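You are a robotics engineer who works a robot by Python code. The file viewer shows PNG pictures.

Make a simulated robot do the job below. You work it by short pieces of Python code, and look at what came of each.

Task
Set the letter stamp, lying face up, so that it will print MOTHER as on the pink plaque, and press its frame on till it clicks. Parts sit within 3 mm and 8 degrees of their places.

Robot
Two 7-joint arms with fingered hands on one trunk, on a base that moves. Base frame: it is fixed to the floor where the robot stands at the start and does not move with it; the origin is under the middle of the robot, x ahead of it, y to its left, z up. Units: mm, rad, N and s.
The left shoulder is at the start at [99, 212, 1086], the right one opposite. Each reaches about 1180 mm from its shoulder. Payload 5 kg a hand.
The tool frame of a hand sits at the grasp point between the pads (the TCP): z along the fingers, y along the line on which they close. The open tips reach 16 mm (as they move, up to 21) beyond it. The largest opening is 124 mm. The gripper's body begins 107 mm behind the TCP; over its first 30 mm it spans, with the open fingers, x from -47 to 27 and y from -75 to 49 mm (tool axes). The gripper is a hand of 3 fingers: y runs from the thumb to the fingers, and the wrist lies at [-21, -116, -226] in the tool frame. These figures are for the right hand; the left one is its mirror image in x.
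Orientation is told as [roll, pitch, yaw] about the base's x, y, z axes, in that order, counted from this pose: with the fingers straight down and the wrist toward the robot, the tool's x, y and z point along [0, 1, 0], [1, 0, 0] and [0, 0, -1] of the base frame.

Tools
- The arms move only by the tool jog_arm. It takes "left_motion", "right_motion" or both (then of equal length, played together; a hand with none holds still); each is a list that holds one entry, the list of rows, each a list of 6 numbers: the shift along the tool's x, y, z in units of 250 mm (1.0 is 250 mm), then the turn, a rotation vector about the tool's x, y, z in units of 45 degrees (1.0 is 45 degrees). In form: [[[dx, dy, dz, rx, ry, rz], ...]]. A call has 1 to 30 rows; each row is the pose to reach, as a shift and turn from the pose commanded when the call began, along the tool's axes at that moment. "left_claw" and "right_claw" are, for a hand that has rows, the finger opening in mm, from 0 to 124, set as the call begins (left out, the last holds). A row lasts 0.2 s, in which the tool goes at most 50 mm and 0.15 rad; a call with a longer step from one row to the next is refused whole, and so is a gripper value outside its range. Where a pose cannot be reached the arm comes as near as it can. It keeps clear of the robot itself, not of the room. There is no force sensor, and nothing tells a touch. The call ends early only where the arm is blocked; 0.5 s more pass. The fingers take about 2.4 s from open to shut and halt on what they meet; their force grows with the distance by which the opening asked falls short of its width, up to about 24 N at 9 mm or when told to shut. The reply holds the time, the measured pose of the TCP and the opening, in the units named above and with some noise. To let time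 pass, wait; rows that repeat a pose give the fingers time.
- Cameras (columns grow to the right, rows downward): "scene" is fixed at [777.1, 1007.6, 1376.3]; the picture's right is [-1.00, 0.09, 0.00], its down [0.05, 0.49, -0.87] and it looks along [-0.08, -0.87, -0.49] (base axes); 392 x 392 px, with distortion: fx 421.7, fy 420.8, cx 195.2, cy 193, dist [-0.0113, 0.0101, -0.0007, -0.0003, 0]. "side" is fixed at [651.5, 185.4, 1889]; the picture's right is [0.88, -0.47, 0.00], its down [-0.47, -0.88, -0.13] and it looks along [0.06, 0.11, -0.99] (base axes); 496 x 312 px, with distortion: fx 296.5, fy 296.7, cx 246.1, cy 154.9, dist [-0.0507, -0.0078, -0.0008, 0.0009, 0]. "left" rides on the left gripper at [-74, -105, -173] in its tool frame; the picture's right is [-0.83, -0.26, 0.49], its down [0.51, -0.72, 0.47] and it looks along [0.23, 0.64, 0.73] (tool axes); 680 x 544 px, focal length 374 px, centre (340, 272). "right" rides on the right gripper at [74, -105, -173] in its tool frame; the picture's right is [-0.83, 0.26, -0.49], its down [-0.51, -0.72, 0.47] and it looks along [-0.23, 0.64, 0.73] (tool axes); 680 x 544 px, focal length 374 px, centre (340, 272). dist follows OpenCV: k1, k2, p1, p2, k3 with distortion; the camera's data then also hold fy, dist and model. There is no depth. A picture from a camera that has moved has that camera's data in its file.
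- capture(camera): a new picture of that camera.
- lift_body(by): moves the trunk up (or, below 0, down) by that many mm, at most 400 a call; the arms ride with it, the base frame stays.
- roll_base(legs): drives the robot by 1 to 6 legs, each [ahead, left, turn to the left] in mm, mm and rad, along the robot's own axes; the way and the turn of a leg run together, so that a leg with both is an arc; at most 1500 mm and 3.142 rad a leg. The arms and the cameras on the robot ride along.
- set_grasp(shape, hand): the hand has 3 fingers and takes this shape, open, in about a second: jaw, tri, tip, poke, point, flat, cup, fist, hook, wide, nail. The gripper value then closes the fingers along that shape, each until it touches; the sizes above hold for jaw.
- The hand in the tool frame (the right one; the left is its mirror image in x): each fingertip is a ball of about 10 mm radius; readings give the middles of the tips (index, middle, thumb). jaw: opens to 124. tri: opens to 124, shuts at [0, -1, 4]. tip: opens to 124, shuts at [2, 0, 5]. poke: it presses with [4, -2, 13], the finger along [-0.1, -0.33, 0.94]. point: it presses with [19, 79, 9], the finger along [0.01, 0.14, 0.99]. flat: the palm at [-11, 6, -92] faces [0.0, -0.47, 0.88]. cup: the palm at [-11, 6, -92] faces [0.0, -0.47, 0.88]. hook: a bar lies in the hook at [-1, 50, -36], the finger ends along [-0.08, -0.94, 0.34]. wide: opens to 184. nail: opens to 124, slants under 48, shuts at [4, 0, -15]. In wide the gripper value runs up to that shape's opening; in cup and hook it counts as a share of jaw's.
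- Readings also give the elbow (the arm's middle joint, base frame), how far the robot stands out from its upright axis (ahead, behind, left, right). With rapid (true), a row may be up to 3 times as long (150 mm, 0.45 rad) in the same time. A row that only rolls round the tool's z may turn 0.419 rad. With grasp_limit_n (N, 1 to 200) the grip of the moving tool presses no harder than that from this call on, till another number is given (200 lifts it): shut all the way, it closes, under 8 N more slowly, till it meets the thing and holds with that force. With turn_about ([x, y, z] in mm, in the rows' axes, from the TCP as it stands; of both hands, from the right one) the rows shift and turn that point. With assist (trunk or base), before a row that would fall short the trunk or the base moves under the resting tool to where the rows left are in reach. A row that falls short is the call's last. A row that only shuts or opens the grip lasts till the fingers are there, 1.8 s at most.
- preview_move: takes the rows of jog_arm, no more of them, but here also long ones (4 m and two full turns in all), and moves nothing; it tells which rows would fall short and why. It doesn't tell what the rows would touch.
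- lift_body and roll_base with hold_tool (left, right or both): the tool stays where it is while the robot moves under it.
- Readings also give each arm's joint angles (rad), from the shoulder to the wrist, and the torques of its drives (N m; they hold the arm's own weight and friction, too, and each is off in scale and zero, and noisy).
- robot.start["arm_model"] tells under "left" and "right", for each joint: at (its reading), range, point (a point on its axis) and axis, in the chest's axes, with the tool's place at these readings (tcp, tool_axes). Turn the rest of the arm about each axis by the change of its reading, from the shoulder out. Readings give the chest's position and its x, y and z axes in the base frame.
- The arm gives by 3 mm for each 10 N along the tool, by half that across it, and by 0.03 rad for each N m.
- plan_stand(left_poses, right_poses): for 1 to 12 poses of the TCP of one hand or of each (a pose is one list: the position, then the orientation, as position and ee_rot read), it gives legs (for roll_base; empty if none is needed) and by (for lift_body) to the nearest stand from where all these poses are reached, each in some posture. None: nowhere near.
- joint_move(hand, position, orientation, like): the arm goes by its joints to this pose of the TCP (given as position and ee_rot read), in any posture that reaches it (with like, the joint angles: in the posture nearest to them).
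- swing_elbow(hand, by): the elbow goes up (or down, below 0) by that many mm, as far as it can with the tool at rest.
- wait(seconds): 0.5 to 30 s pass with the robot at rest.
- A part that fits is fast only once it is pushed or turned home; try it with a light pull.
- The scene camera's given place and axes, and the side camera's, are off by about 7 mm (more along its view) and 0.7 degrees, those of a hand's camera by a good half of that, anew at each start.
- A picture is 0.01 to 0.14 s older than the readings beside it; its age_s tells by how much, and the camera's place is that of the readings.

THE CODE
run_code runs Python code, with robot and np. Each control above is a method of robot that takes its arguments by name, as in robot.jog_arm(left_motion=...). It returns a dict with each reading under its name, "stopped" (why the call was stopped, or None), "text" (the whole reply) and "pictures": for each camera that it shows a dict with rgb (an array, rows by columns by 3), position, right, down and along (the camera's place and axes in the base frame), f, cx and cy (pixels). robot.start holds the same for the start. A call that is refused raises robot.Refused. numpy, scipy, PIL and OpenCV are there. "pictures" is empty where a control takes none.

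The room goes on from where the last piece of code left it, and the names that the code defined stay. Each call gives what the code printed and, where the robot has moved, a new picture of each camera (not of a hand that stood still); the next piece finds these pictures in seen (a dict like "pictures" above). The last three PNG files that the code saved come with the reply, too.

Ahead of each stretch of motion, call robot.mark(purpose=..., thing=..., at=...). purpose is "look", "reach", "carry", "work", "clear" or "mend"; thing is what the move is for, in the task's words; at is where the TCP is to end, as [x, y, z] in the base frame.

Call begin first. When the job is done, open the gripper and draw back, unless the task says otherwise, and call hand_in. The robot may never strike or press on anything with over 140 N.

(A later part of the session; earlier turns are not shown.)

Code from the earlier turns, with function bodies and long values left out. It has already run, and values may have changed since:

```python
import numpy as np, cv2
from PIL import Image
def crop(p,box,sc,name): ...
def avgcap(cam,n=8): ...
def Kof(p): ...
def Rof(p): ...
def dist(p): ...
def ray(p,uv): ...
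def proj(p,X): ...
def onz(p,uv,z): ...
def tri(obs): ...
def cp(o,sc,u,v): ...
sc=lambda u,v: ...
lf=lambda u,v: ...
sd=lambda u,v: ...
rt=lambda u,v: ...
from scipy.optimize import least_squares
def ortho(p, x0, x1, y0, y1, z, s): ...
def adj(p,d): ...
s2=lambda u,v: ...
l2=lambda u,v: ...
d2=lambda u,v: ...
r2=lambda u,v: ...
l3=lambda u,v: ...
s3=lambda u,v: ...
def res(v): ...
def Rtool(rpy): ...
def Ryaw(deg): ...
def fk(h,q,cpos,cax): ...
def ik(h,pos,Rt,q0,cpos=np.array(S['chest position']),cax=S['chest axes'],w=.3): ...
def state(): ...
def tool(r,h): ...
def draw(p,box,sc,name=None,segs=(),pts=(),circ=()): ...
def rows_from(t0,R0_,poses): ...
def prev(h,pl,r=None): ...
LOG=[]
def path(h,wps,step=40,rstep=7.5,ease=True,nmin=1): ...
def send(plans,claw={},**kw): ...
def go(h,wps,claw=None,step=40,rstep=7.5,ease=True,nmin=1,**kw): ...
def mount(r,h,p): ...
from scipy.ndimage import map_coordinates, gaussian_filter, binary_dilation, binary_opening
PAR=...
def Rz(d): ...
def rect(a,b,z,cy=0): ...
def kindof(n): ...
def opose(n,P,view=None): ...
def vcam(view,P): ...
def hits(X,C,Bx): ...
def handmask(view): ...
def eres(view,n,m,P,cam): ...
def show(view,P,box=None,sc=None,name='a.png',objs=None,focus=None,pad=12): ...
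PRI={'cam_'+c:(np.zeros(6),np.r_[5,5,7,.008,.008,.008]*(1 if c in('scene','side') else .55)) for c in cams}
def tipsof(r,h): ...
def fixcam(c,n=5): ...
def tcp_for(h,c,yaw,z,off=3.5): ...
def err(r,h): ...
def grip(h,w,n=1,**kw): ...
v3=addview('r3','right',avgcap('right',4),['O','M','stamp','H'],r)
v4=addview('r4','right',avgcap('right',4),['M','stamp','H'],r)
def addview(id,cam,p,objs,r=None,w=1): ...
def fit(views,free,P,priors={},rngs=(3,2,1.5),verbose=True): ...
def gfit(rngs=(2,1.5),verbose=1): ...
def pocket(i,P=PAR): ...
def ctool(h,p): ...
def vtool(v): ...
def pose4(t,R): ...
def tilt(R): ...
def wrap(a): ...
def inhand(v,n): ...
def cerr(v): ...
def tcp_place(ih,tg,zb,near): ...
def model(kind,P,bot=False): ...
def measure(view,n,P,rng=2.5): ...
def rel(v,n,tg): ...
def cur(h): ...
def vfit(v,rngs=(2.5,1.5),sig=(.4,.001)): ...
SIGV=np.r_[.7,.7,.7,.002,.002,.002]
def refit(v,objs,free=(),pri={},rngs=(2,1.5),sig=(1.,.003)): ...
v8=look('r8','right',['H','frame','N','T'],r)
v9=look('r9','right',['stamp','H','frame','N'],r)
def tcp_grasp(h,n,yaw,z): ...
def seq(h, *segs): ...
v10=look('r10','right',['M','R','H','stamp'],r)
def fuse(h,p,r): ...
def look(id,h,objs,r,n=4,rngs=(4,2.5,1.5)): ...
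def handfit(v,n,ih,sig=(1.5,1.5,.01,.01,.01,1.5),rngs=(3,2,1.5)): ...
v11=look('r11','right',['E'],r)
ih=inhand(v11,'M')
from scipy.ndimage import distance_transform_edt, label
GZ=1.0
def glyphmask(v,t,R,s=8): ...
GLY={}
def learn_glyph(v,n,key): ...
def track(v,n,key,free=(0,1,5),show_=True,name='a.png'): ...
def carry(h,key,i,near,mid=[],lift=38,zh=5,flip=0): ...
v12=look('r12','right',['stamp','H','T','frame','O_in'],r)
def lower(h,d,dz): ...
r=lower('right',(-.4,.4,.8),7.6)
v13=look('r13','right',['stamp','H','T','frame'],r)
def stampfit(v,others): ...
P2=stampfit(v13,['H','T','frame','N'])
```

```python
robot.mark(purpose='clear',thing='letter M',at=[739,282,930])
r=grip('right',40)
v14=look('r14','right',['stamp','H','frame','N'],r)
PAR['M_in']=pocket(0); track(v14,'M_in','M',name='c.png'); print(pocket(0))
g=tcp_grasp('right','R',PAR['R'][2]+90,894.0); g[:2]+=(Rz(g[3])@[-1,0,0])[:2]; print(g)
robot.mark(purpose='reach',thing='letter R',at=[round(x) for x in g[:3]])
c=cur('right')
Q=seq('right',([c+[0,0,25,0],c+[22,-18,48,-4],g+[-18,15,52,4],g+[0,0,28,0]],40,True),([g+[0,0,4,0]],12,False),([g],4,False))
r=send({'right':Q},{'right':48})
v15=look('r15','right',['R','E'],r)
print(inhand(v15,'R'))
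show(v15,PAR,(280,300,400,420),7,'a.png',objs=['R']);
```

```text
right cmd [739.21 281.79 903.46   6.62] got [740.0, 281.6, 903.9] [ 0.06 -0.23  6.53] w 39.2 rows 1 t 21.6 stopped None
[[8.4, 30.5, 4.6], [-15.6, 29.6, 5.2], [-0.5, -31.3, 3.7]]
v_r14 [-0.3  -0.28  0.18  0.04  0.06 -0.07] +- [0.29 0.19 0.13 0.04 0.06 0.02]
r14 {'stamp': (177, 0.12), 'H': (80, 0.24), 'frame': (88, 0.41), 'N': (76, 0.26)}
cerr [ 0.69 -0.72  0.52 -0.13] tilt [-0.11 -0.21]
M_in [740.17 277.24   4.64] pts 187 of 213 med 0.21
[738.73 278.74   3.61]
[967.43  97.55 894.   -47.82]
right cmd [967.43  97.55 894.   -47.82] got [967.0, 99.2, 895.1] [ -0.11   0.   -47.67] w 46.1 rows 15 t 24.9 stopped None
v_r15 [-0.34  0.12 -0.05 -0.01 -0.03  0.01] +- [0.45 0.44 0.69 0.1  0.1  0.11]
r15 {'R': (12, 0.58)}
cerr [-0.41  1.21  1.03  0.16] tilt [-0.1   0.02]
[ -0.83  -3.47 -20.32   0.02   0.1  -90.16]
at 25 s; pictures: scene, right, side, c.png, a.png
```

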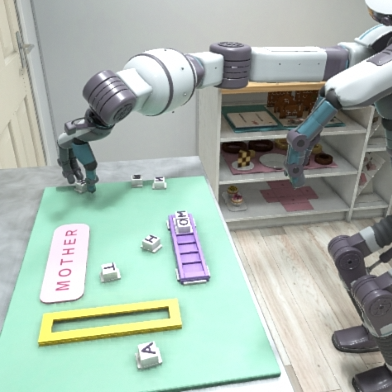

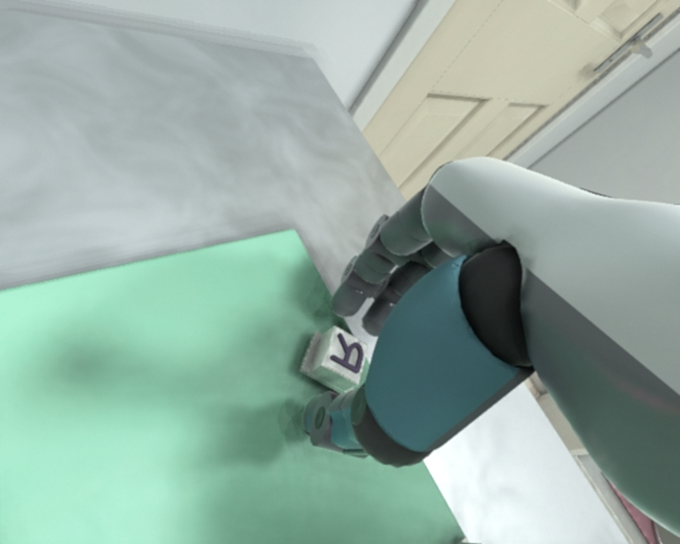

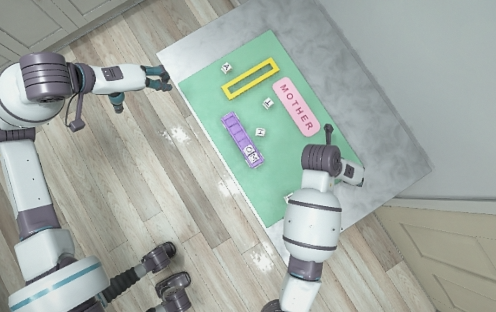

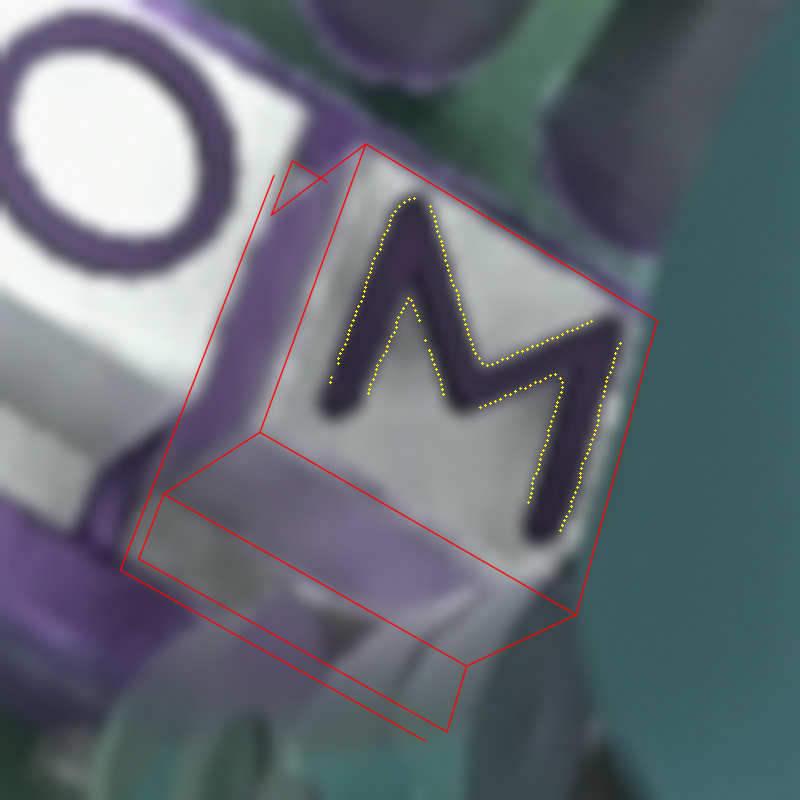

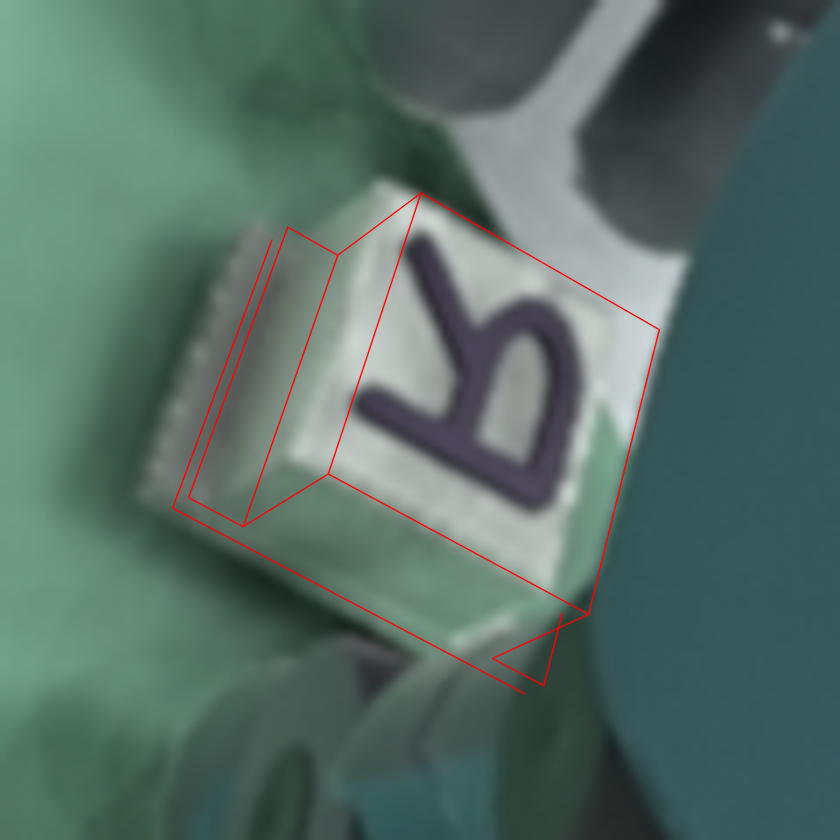

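```python
def clickfit(v,n,box,sc,pts):
    # pts: (model point, pixel in crop)
    cam=vcam(v,PAR); x0=PAR[n].copy(); idx=[0,1,2] if len(x0)==3 else [0,1,5]
    def f(x):
        P=dict(PAR); P[n]=x0.copy(); P[n][idx]=x; t,R=opose(n,P,v)
        return np.concatenate([proj(cam,R@np.array(m)+t)[0]-cp(box,sc,*u) for m,u in pts])
    q=least_squares(f,x0[idx]); PAR[n]=x0.copy(); PAR[n][idx]=q.x; print(n,PAR[n],q.fun)
PAR['R2']=PAR['R'].copy()
a,b,h,f_,fh=PAR['blk']
clickfit(v15,'R2',(280,300),7,[((-a/2,b/2,h),(380,177)),((-a/2,-b/2,h),(288,458)),((a/2,-b/2,h),(553,592)),((-f_/2,-b/2,0),(135,498))])
def closemask(v):
    im=v['p']['rgb'].astype(float); m=np.zeros(im.shape[:2],np.uint8)
    pl=np.array([[300,400],[318,392],[330,388],[350,388],[363,380],[366,355],[378,332],[400,290],[680,290],[680,544],[300,544]])
    if v['cam']=='left': pl=np.c_[680-pl[:,0]+LM[0],pl[:,1]+LM[1]]
    cv2.fillPoly(m,[pl.astype(np.int32)],1); v['mask']=(m>0,m>0)
LM=[0,0]
closemask(v15); v15['objs']=['R2']
fit([v15],['R2'],PAR,{},(1.5,1.5)); print(inhand(v15,'R2'))
show(v15,PAR,(280,300,400,420),7,'a.png',objs=['R2']);
```

```text
R2 [ 966.41   99.62 -136.42] [-0.16 -0.32  0.17  0.23  0.09  0.29 -0.08 -0.26]
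R2 [ 966.19   99.77 -137.82] +- [0.21 0.27 0.74]
r15 {'R2': (48, 0.26)}
[ -1.29   0.11 -20.31   0.02   0.1  -90.16]
at 25 s; pictures: a.png
```

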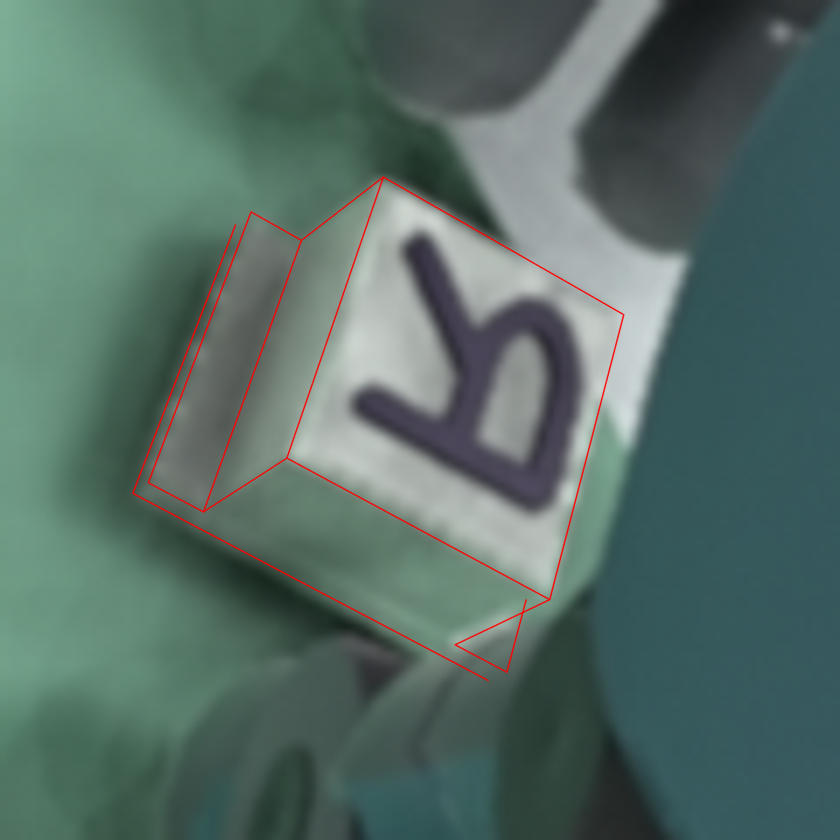

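```python
learn_glyph(v15,'R2','R')
def shiftview(v,d): PAR['v_'+v['id']][:3]+=Rof(v['p'])@np.r_[d[:2],0]
shiftview(v15,PAR['R']-PAR['R2']); v15['objs']=['R']; closemask(v10); v10['objs']=['M','E']; v11['objs']=['E']
v13['objs']=['stamp','H','T','frame','N']; v14['objs']=['stamp','H','T','frame','N']; v12['objs']=['stamp','H','T','frame','N']
gfit((1.5,1.5),verbose=2)
v15['tool']=vtool(v15); print(inhand(v15,'R'),cerr(v15)); print(inhand(v3,'O'),inhand(v4,'O2'),inhand(v10,'M'))
```

```text
zm [874.68] +- [0.67]
blk [24.3  26.15 17.77 34.9   3.02] +- [0.08 0.08 0.3  0.13 0.29]
stp [ 49.78 203.12  12.71  34.95  29.91   2.94   4.54] +- [0.13 0.38 0.36 0.2  0.06 0.1  0.24]
frm [ 56.93 210.13   7.97  26.05 177.65] +- [0.18 0.68 0.51 0.1  0.59]
E [836.28  81.19 -91.41] +- [1.   1.03 0.59]
H [803.   344.16 -38.01] +- [1.09 1.12 0.23]
M [888.47 137.09 -16.12] +- [1.02 1.06 0.48]
N [781.91  99.04  -1.76] +- [0.96 0.99 0.32]
O [688.64 129.17   3.16] +- [0.95 0.98 0.39]
O2 [686.71 129.01   2.37] +- [1.08 1.03 1.19]
R [ 965.76   95.69 -137.48] +- [1.08 1.08 0.65]
T [876.61 422.92  13.65] +- [1.21 1.24 0.42]
frame [864.53 532.35  93.78] +- [1.35 1.36 0.11]
stamp [734.6  351.75   3.71] +- [1.08 1.1  0.11]
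stamp_0 [735.23 351.19   3.71] +- [1.08 1.1  0.1 ]
cam_scene [-1.76  3.56 -0.01 -0.3   0.05  0.12] +- [3.12 2.64 3.26 0.17 0.2  0.2 ]
cam_side [ 2.72 -0.46  1.3   0.05  0.41  0.16] +- [4.27 4.24 4.24 0.24 0.24 0.27]
cam_left [ 0.44 -1.63 -7.26  0.01  0.03 -0.04] +- [1.58 1.47 1.56 0.14 0.14 0.13]
cam_right [ 1.49 -0.71  3.98  0.06 -0.34 -0.06] +- [0.98 1.01 0.98 0.08 0.07 0.08]
v_l0 [ 0.03 -0.11 -0.24  0.    0.01 -0.01] +- [0.68 0.68 0.69 0.11 0.11 0.11]
v_r0 [-0.02 -0.04 -0.01  0.02 -0.02 -0.02] +- [0.62 0.58 0.6  0.08 0.08 0.09]
v_r1 [-0.52 -0.86 -0.16  0.02 -0.09 -0.1 ] +- [0.44 0.41 0.37 0.06 0.07 0.05]
v_r2 [ 0.54  0.47 -0.74  0.03  0.05  0.1 ] +- [0.38 0.42 0.34 0.08 0.07 0.05]
v_r3 [ 0.29  0.3   0.09 -0.05 -0.04  0.06] +- [0.36 0.4  0.34 0.08 0.07 0.05]
v_r4 [ 0.42  0.   -0.59 -0.01 -0.06  0.07] +- [0.43 0.42 0.38 0.08 0.07 0.06]
v_r5 [-0.45  0.63  0.95 -0.07 -0.   -0.06] +- [0.34 0.3  0.27 0.05 0.06 0.04]
v_r6 [-0.34 -0.29  0.35  0.04 -0.01  0.03] +- [0.34 0.29 0.27 0.05 0.06 0.04]
v_r7 [ 0. -0. -0.  0.  0.  0.] +- [0.7  0.7  0.7  0.11 0.11 0.11]
v_r8 [ 0.28 -0.26 -0.21 -0.04  0.03  0.06] +- [0.33 0.28 0.26 0.05 0.06 0.04]
v_r9 [ 0.21  0.01  0.12 -0.03  0.01  0.07] +- [0.33 0.28 0.26 0.05 0.06 0.04]
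v_r10 [-0.88  0.17 -0.13 -0.01 -0.08  0.01] +- [0.45 0.47 0.67 0.1  0.1  0.11]
v_r11 [-0.21 -0.15 -0.12  0.01 -0.01  0.  ] +- [0.47 0.53 0.62 0.1  0.1  0.11]
v_r12 [ 0.54 -0.18 -0.26  0.02  0.05  0.  ] +- [0.33 0.27 0.25 0.05 0.06 0.04]
v_r13 [-0.12 -0.08  0.28  0.05  0.04 -0.11] +- [0.33 0.28 0.26 0.05 0.06 0.04]
v_r14 [-0.28  0.21  0.53  0.04  0.02 -0.11] +- [0.33 0.28 0.26 0.05 0.06 0.04]
v_r15 [ 0.64  0.02  0.03 -0.    0.07 -0.02] +- [0.6  0.61 0.66 0.11 0.11 0.11]
r13 {'stamp': (193, 0.06), 'H': (79, 0.14), 'T': (73, 0.22), 'frame': (107, 0.05), 'N': (72, 0.24)}
r14 {'stamp': (191, 0.06), 'H': (80, 0.16), 'T': (70, 0.23), 'frame': (104, 0.05), 'N': (73, 0.22)}
r15 {'R': (49, 0.23)}
[  0.89  -1.85 -21.04  -0.04   0.18 -89.8 ] [-0.86  0.1   1.72  0.14]
[  0.59  -2.56 -18.59   0.11   0.05   0.18] [ -1.44  -2.74 -19.19   0.08   0.07  -0.64] [ -1.24  -3.3  -18.61  -0.02  -0.2   -0.37]
at 25 s; pictures: none, as the robot has not moved
```

```python
IH0={'right':np.array([-.5,-3.4]),'left':np.array([-.5,3.4])}
learn_glyph(v15,'R','R')
c=cur('right'); c[:3]+=Rz(c[3])@[1.0,1.5,-1.0]
r=send({'right':np.array([c]*5)},{'right':0},grasp_limit_n=10); print(r['right_fingertips'])
v16=look('r16','right',[],r)
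PAR['R_h']=inhand(v16,'R'); print(PAR['R_h']); track(v16,'R_h','R');
```

```text
right cmd [969.21  97.82 893.   -47.82] got [969.4, 98.2, 893.9] [ -0.11   0.   -47.67] w 21.6 rows 5 t 26.4 stopped None
[[7.6, 20.8, 4.7], [-15.9, 18.8, 5.3], [-0.7, -22.0, 4.1]]
cerr [-0.56 -0.53  0.64  0.11] tilt [-0.13  0.  ]
[ -0.76  -3.17 -18.96   0.     0.13 -89.77]
R_h [ -1.31  -2.71 -18.96   0.     0.13 -89.65] pts 1 of 1 med 0.03
at 26 s; pictures: scene, right, side, a.png
```

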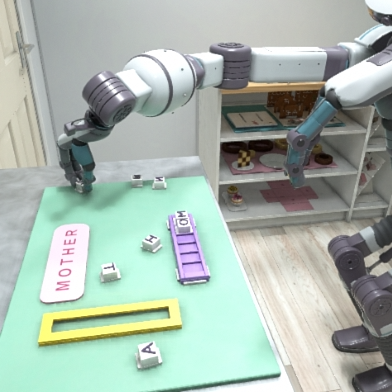

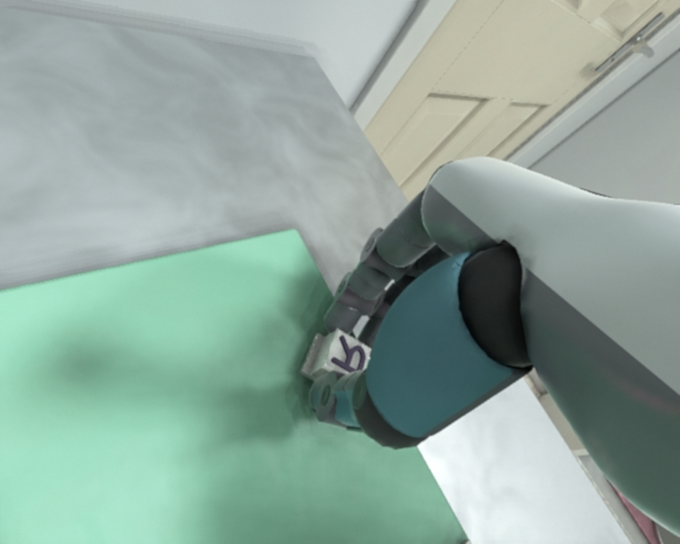

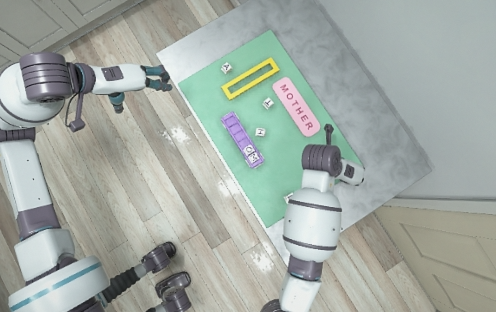

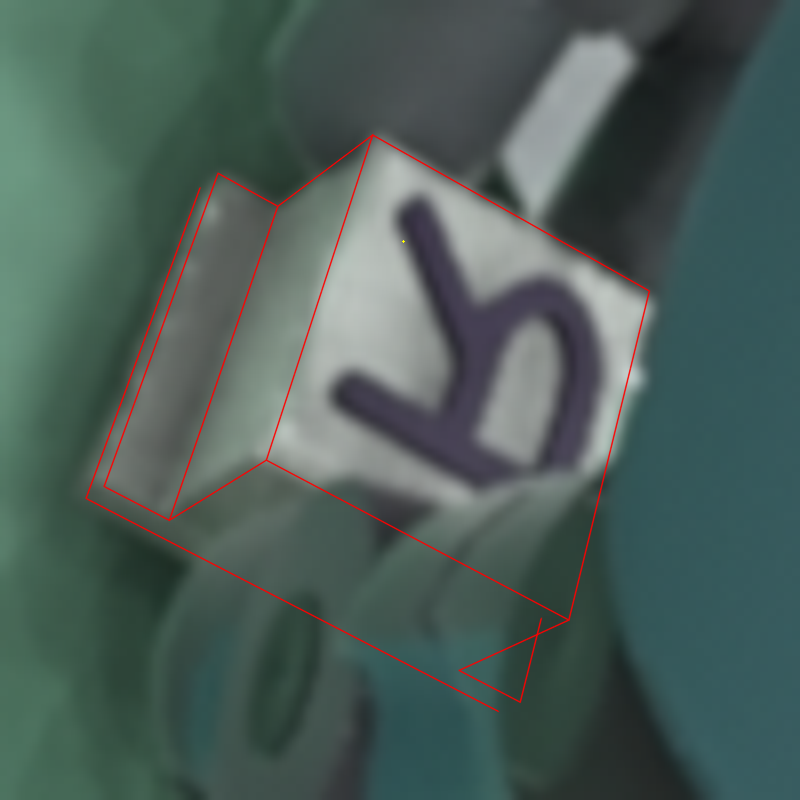

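```python
def glyphmask(v,t,R,s=8):
    cam=vcam(v,PAR); a,b,h=PAR['blk'][:3]
    u=proj(cam,np.array([[x*(a/2-.5),y*(b/2-.5),h+GZ] for x,y in((1,1),(1,-1),(-1,-1),(-1,1))])@R.T+t)
    x0,y0=(u.min(0)-8).astype(int); x1,y1=(u.max(0)+9).astype(int)
    im=cv2.resize(v['p']['rgb'][y0:y1,x0:x1].astype(np.float32),None,fx=s,fy=s,interpolation=cv2.INTER_CUBIC)
    poly=np.zeros(im.shape[:2],np.uint8); cv2.fillPoly(poly,[np.round((u-[x0,y0]+.5)*s-.5).astype(np.int32)],1)
    G=im[...,1]; hi=np.percentile(G[poly>0],75); lo=np.percentile(G[poly>0],4)
    bright=cv2.GaussianBlur(cv2.dilate(G,np.ones((5*s,5*s),np.uint8)),(0,0),s)
    m=G<(lo+np.minimum(bright,hi*1.15))/2
    core=(G<lo+.3*(hi-lo))&(im[...,2]>G*1.12)&(im[...,0]>G*1.02)&(cv2.dilate(poly,np.ones((2*s,2*s),np.uint8))>0)
    core=binary_opening(core,np.ones((s//2+1,s//2+1)))
    near=distance_transform_edt(~core)<1.6*s
    sdf=(distance_transform_edt(~m)-distance_transform_edt(m))/s
    return sdf,near,bright>lo+.7*(hi-lo),np.array([x0,y0]),s,poly
learn_glyph(v15,'R','R'); PAR['R_h']=inhand(v16,'R'); track(v16,'R_h','R');
```

```text
R_h [ -1.43  -2.46 -18.96   0.     0.13 -91.68] pts 232 of 262 med 0.17
at 26 s; pictures: a.png
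```

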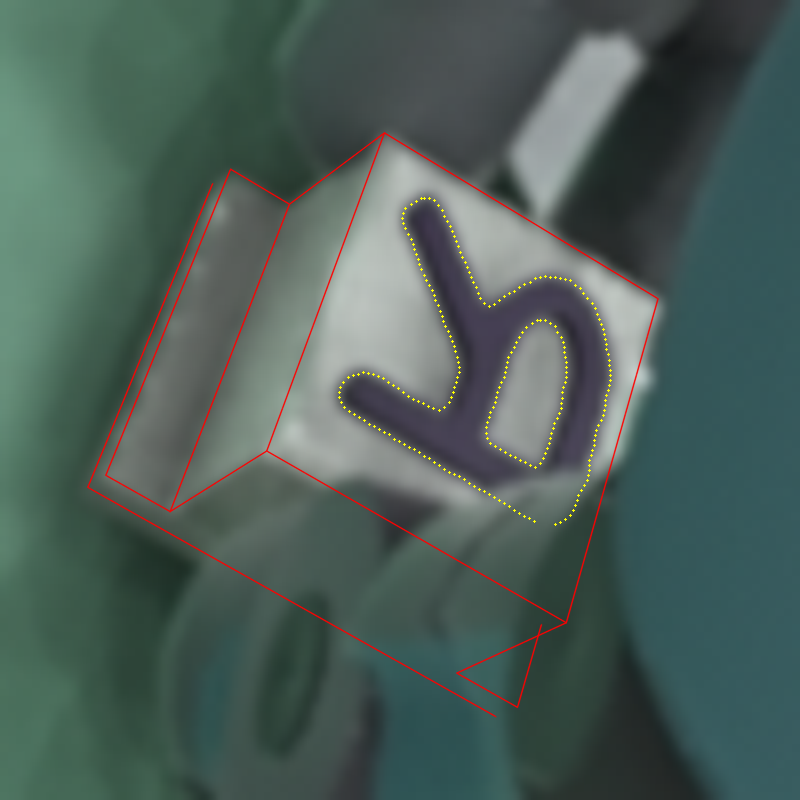

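```python
PAR['R_h'][5]=-91.2
r=carry('right','R',5,94,zh=5)
v17=look('r17','right',['stamp','frame'],r,rngs=(6,4,2.5,1.5))
track(v17,'R_h','R'); print('rel',rel(v17,'R_h',pocket(5)),r['right_fingertips'])
show(v17,PAR,(0,0,680,544),2,'b.png');
```

```text
goal [727.19 427.58 911.35  94.91]
right cmd [727.19 427.58 911.35  94.91] got [725.1, 428.3, 913.0] [-0.06  0.11 94.88] w 20.7 rows 24 t 31.7 stopped None
v_r17 [-0.05  0.55 -0.03 -0.07 -0.01  0.02] +- [0.38 0.42 0.38 0.09 0.09 0.08]
r17 {'stamp': (43, 0.09), 'frame': (15, 0.08)}
cerr [-0.92  0.04  1.39 -0.01] tilt [-0.03  0.17]
R_h [ -0.12  -2.1  -18.96   0.     0.13 -92.79] pts 168 of 262 med 0.18
rel [-1.28  1.33  6.39 -0.17  0.09 -1.6 ] [[7.6, 20.8, 4.7], [-14.3, 19.8, 5.1], [0.8, -21.2, 3.8]]
at 32 s; pictures: scene, right, side, a.png, b.png
```

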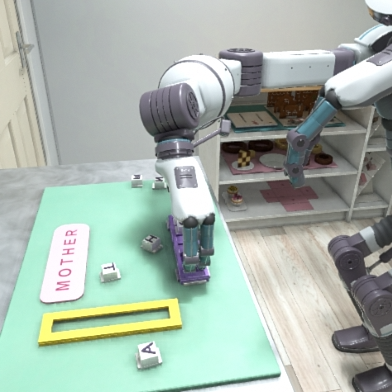

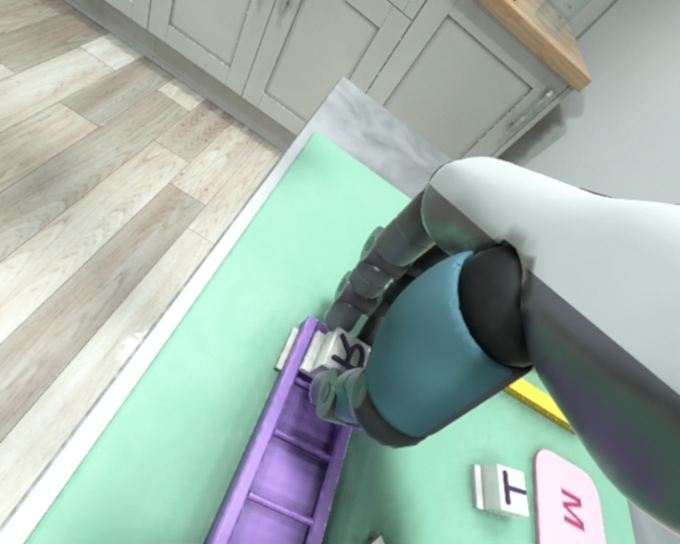

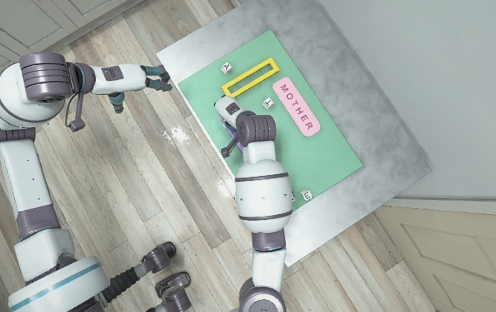

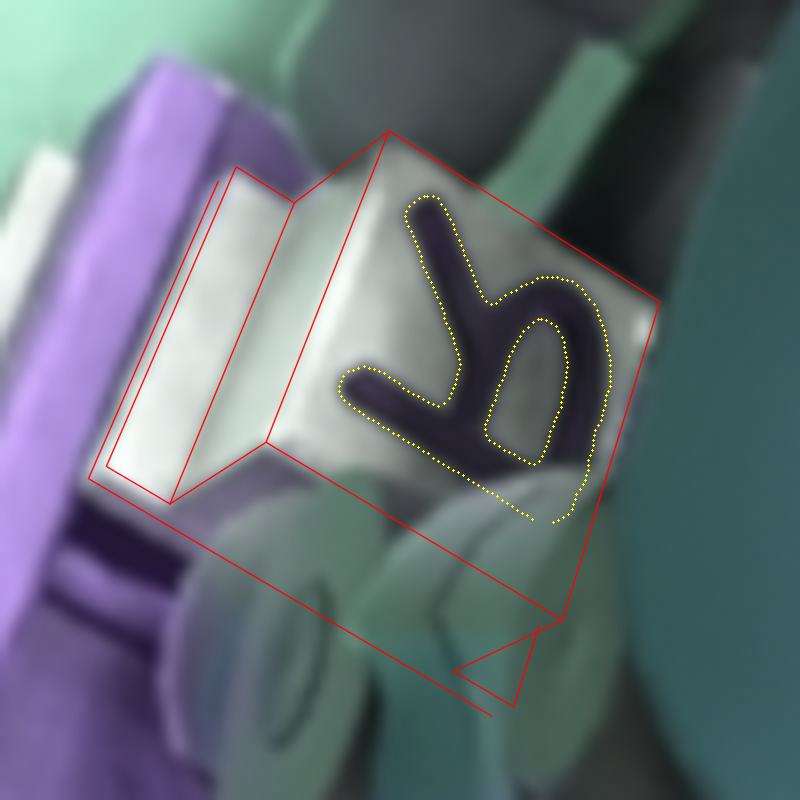

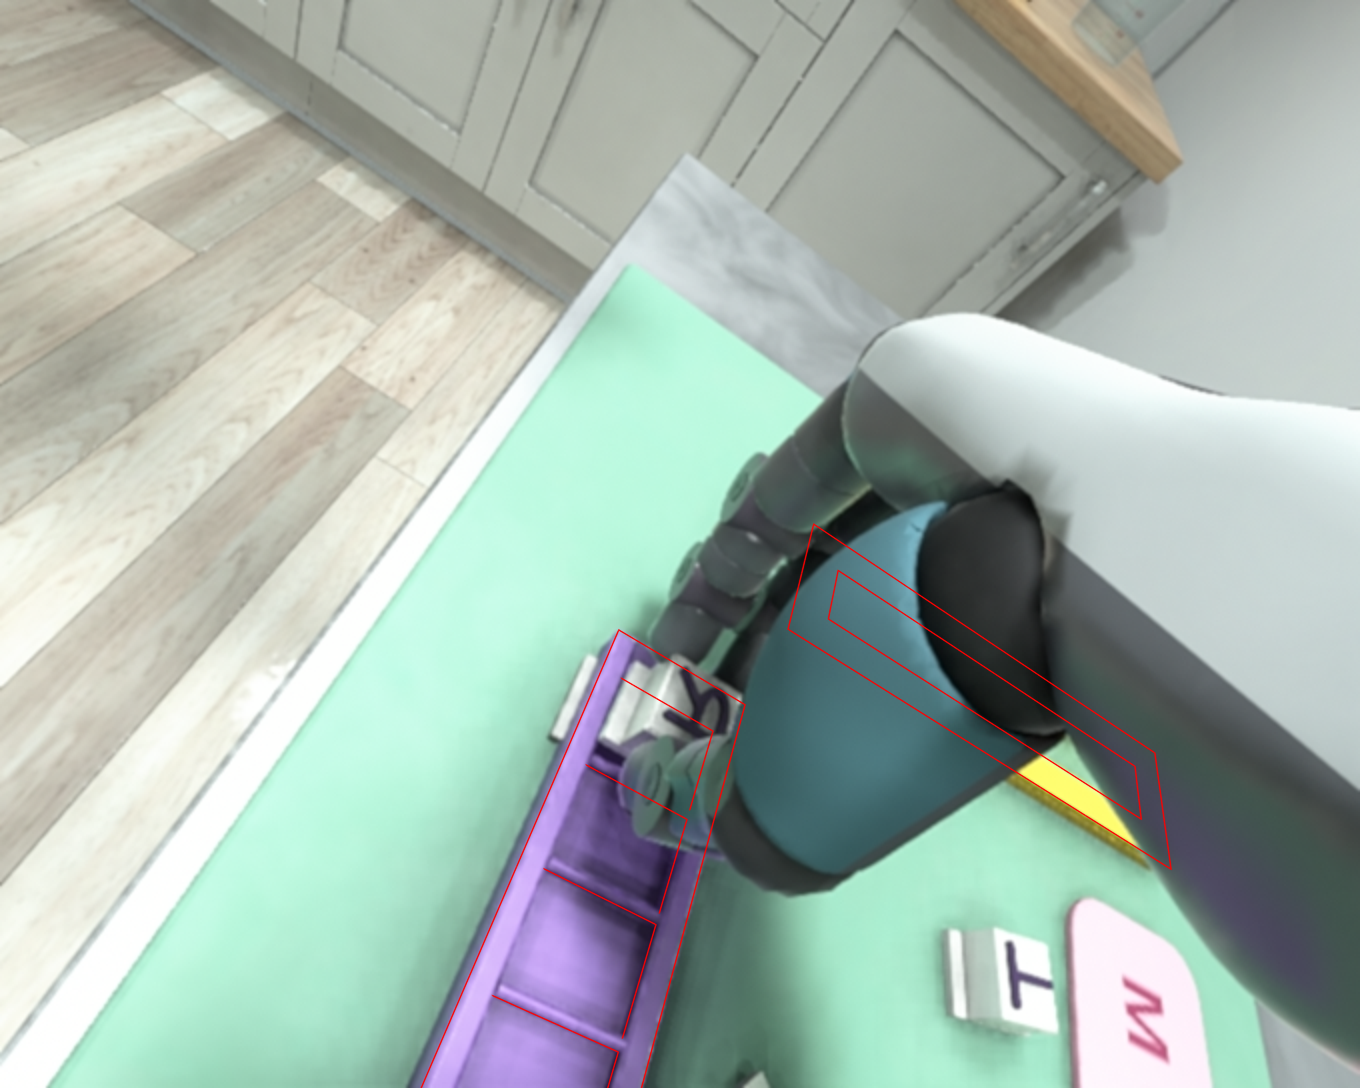

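```python
def heldmask(v):
    m=np.zeros(v['p']['rgb'].shape[:2],np.uint8)
    pl=np.array([[320,318],[335,280],[360,240],[410,195],[430,165],[480,150],[680,190],[680,544],[625,505],[530,375],[420,450],[385,452],[352,430],[315,425],[306,395],[310,365]])
    if v['cam']=='left': pl=np.c_[680-pl[:,0]+LM[0],pl[:,1]+LM[1]]
    cv2.fillPoly(m,[pl.astype(np.int32)],1); m=binary_dilation(m>0,iterations=4); v['mask']=(m,m)
heldmask(v17); v17['objs']=['stamp','frame','T','R_h']
refit(v17,['stamp','frame','T','R_h'],['R_h'],{'R_h':(PAR['R_h'].copy(),np.r_[.5,.5,.01,.01,.01,1.])},sig=(.7,.002))
print('rel',rel(v17,'R_h',pocket(5)),cerr(v17)); v17['objs']=['stamp','frame','T']
track(v17,'R_h','R',show_=False); print('rel',rel(v17,'R_h',pocket(5)))
show(v17,PAR,(230,290,400,544),5,'b.png',objs=['stamp','R_h']);
```

```text
v_r17 [ 0.03  0.65  0.02 -0.06 -0.02  0.05] +- [0.34 0.34 0.32 0.08 0.07 0.06]
R_h [ -0.16  -1.94 -18.96   0.     0.13 -92.88] +- [0.42 0.21 0.01 0.01 0.01 0.88]
r17 {'stamp': (68, 0.12), 'frame': (8, 0.16), 'T': (89, 0.21), 'R_h': (19, 0.94)}
rel [-1.4   1.29  6.31 -0.16  0.12 -1.71] [-0.87  0.03  1.31 -0.02]
R_h [ -0.12  -2.1  -18.96   0.     0.13 -92.79] pts 168 of 262 med 0.18
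rel [-1.24  1.33  6.31 -0.16  0.12 -1.61]
at 32 s; pictures: b.png
```

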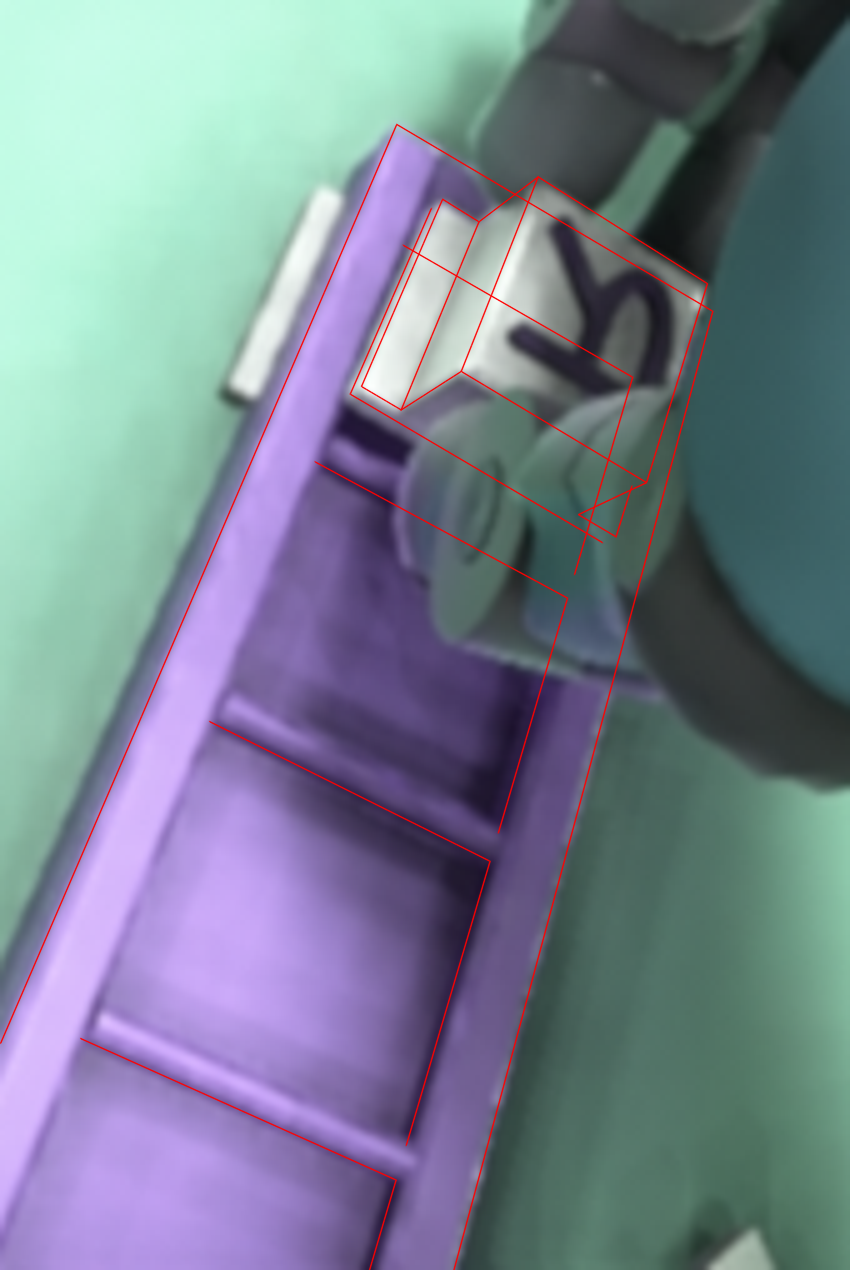

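```python
def look(id,h,objs,r,n=4,rngs=(4,2.5,1.5),mask=None):
    v=addview(id,h,fuse(h,avgcap(h,n),r),objs,r); PRI['v_'+id]=(np.zeros(6),SIGV)
    if mask: mask(v)
    if objs: vfit(v,rngs,(.7,.002))
    v['tool']=vtool(v); print('cerr',cerr(v),'tilt',tilt(v['tool'][1])); return v
c=cur('right'); d=np.array([1.0,-1.0,0,1.4])
r=send({'right':np.array([c+d+[0,0,-2.5,0],c+d+[0,0,-3.7,0],c+d+[0,0,-4,0]])})
v18=look('r18','right',['stamp','frame','T'],r,mask=heldmask)
track(v18,'R_h','R'); print('rel',rel(v18,'R_h',pocket(5)),r['right_fingertips'])
```

```text
right cmd [728.19 426.58 907.35  96.31] got [727.9, 427.6, 908.3] [-0.11  0.   96.26] w 20.7 rows 3 t 32.5 stopped None
v_r18 [-0.55  0.53 -0.07 -0.06 -0.07  0.08] +- [0.33 0.34 0.31 0.08 0.07 0.06]
r18 {'stamp': (74, 0.13), 'frame': (6, 0.28), 'T': (93, 0.18)}
cerr [-0.07 -0.59  0.09 -0.09] tilt [-0.    0.12]
R_h [ -0.21  -1.84 -18.96   0.     0.13 -93.52] pts 190 of 262 med 0.2
rel [ 0.19 -0.44  1.09 -0.12  0.12 -1.02] [[7.6, 20.8, 4.7], [-14.3, 19.8, 5.1], [0.8, -21.2, 3.8]]
at 32 s; pictures: scene, right, side, a.png
```

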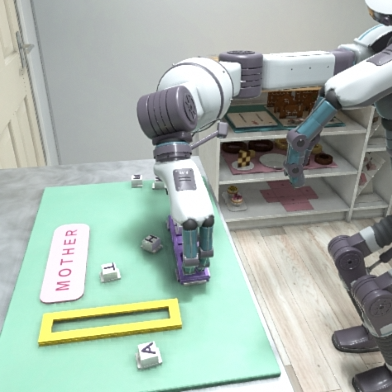

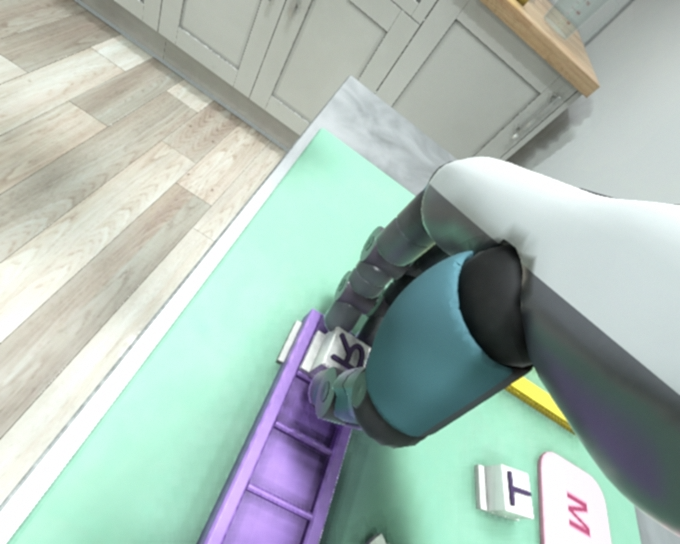

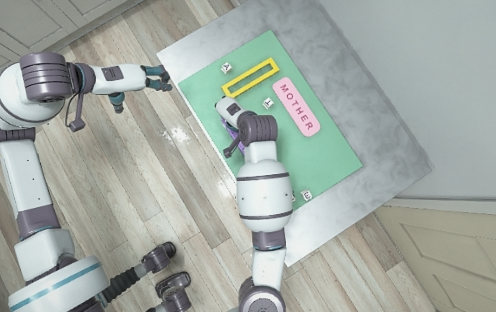

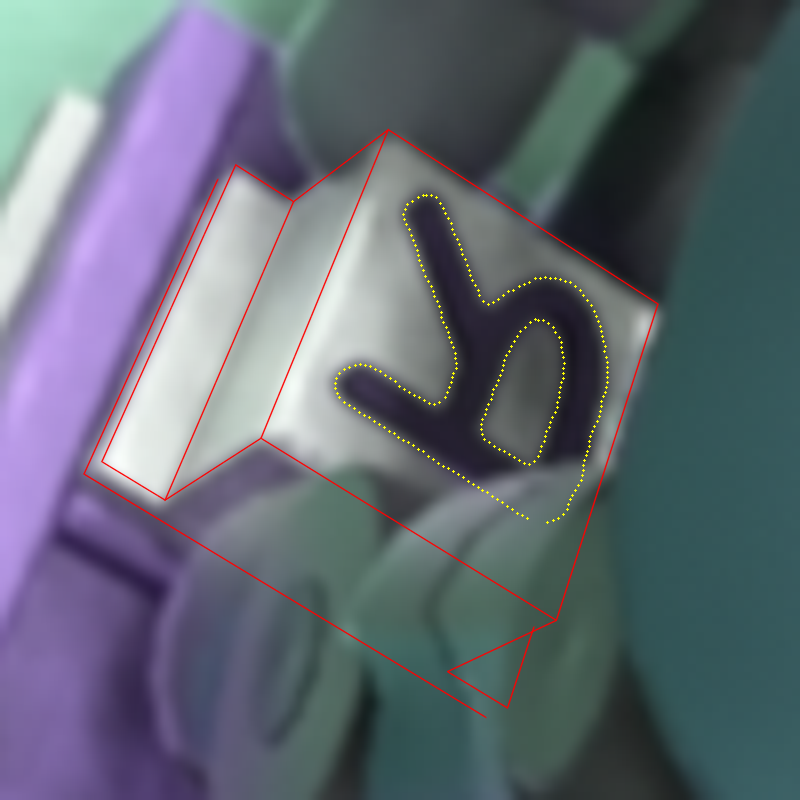

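```python
c=cur('right'); d=np.array([-.1,.5,0,.9])
r=send({'right':np.array([c+d+[0,0,-1.2,0],c+d+[0,0,-3.4,0],c+d+[0,0,-4,0]])})
v19=look('r19','right',['stamp','frame','T'],r,mask=heldmask)
track(v19,'R_h','R'); print('rel',rel(v19,'R_h',pocket(5)),r['right_fingertips'],r['right_joint torques'],LOG[-2]['right_joint torques'])
```

```text
right cmd [728.09 427.08 903.35  97.21] got [729.3, 426.9, 903.5] [ 0.    0.06 97.29] w 20.8 rows 3 t 33.3 stopped None
v_r19 [ 0.2  -0.54  0.67 -0.04  0.05  0.21] +- [0.33 0.34 0.32 0.09 0.08 0.07]
r19 {'stamp': (77, 0.28), 'frame': (6, 0.08), 'T': (91, 0.44)}
cerr [ 0.78  0.29  0.25 -0.17] tilt [0.07 0.07]
R_h [ -0.09  -1.84 -18.96   0.     0.13 -92.99] pts 185 of 262 med 0.2
rel [ 0.99  1.05 -2.75 -0.07  0.19  0.34] [[7.6, 20.8, 4.7], [-14.3, 19.8, 5.1], [0.8, -21.2, 3.8]] [43.76, 0.7, 14.46, 0.98, 0.39, 0.65, 0.3] [44.0, 0.2, 16.2, -0.14, 0.38, 0.75, 0.26]
at 33 s; pictures: scene, right, side, a.png
```

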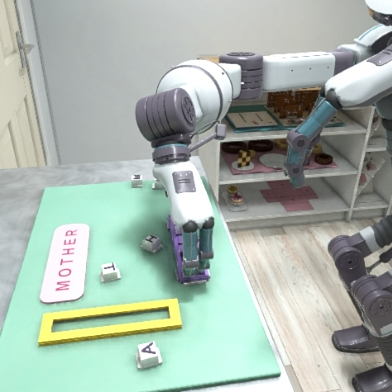

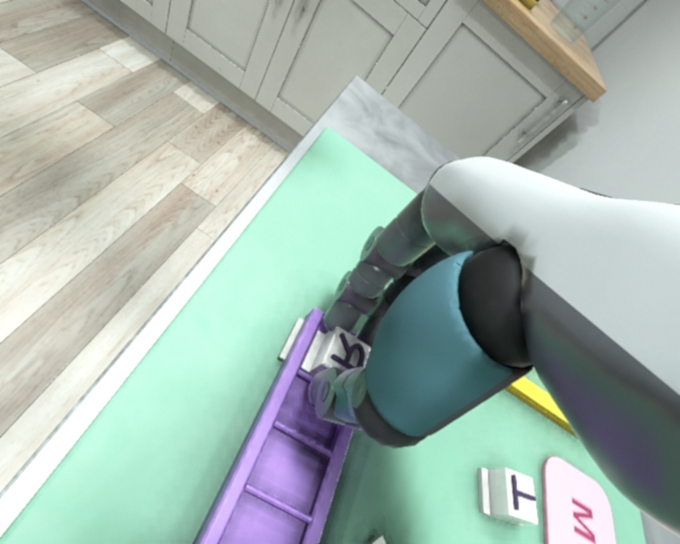

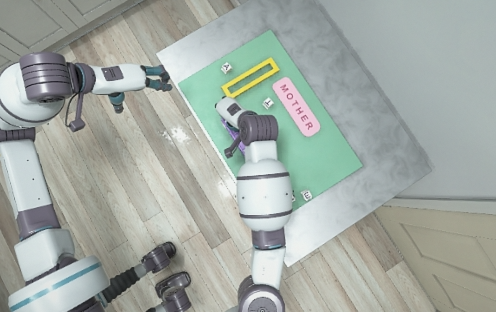

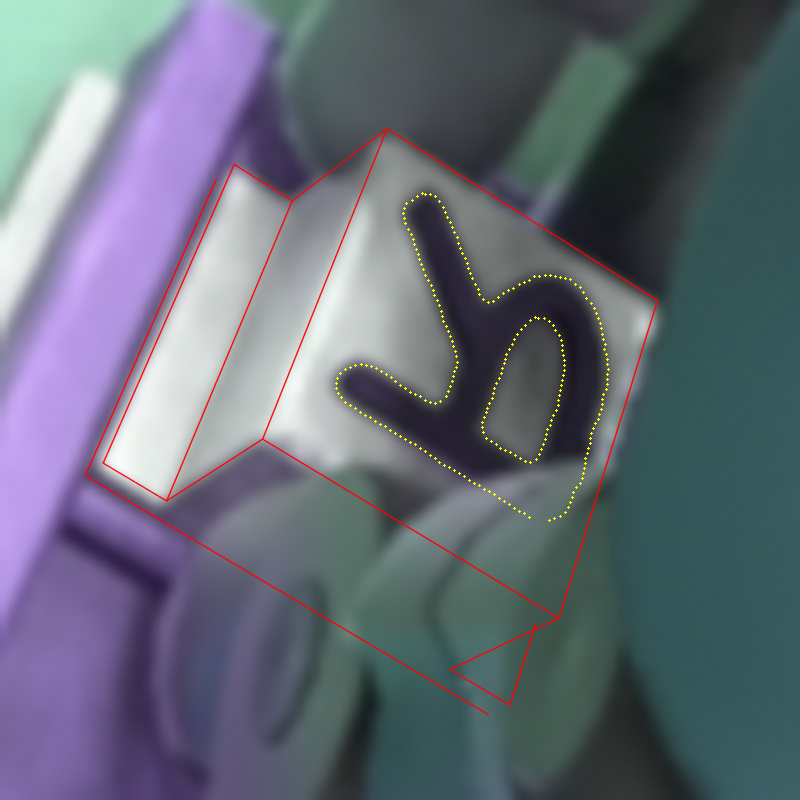

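```python
robot.mark(purpose='clear',thing='letter R',at=[728,427,930])
r=grip('right',40)
v20=look('r20','right',['frame','T'],r,mask=heldmask)
P2=stampfit(v20,['frame','T']); print(PAR['stamp'])
PAR['R_in']=pocket(5,P2); track(v20,'R_in','R',name='c.png'); print(pocket(5,P2))
draw(v20['p'],(270,290,400,430),7,'b.png');
```

```text
right cmd [728.09 427.08 903.35  97.21] got [729.2, 426.7, 903.4] [ 0.    0.06 97.17] w 40.0 rows 1 t 34.6 stopped None
[[8.2, 29.9, 5.4], [-15.4, 30.2, 5.3], [0.2, -31.2, 3.8]]
v_r20 [-0.39  0.12  0.11  0.02 -0.07  0.03] +- [0.46 0.51 0.57 0.09 0.09 0.1 ]
r20 {'frame': (5, 0.27), 'T': (93, 0.21)}
cerr [ 0.21 -0.84 -0.12 -0.03] tilt [0.05 0.13]
v_r20 [-0.35  0.25  0.18  0.03 -0.08  0.01] +- [0.64 0.65 0.55 0.13 0.13 0.14]
stampX [734.71 350.68   3.68] +- [0.39 0.4  0.23]
r20 {'stampX': (73, 0.1), 'frame': (5, 0.3), 'T': (93, 0.2)}
[734.6  351.75   3.71]
R_in [730.52 426.48   5.01] pts 173 of 262 med 0.21
[729.91 425.3    3.68]
at 35 s; pictures: scene, right, side, c.png, b.png
```

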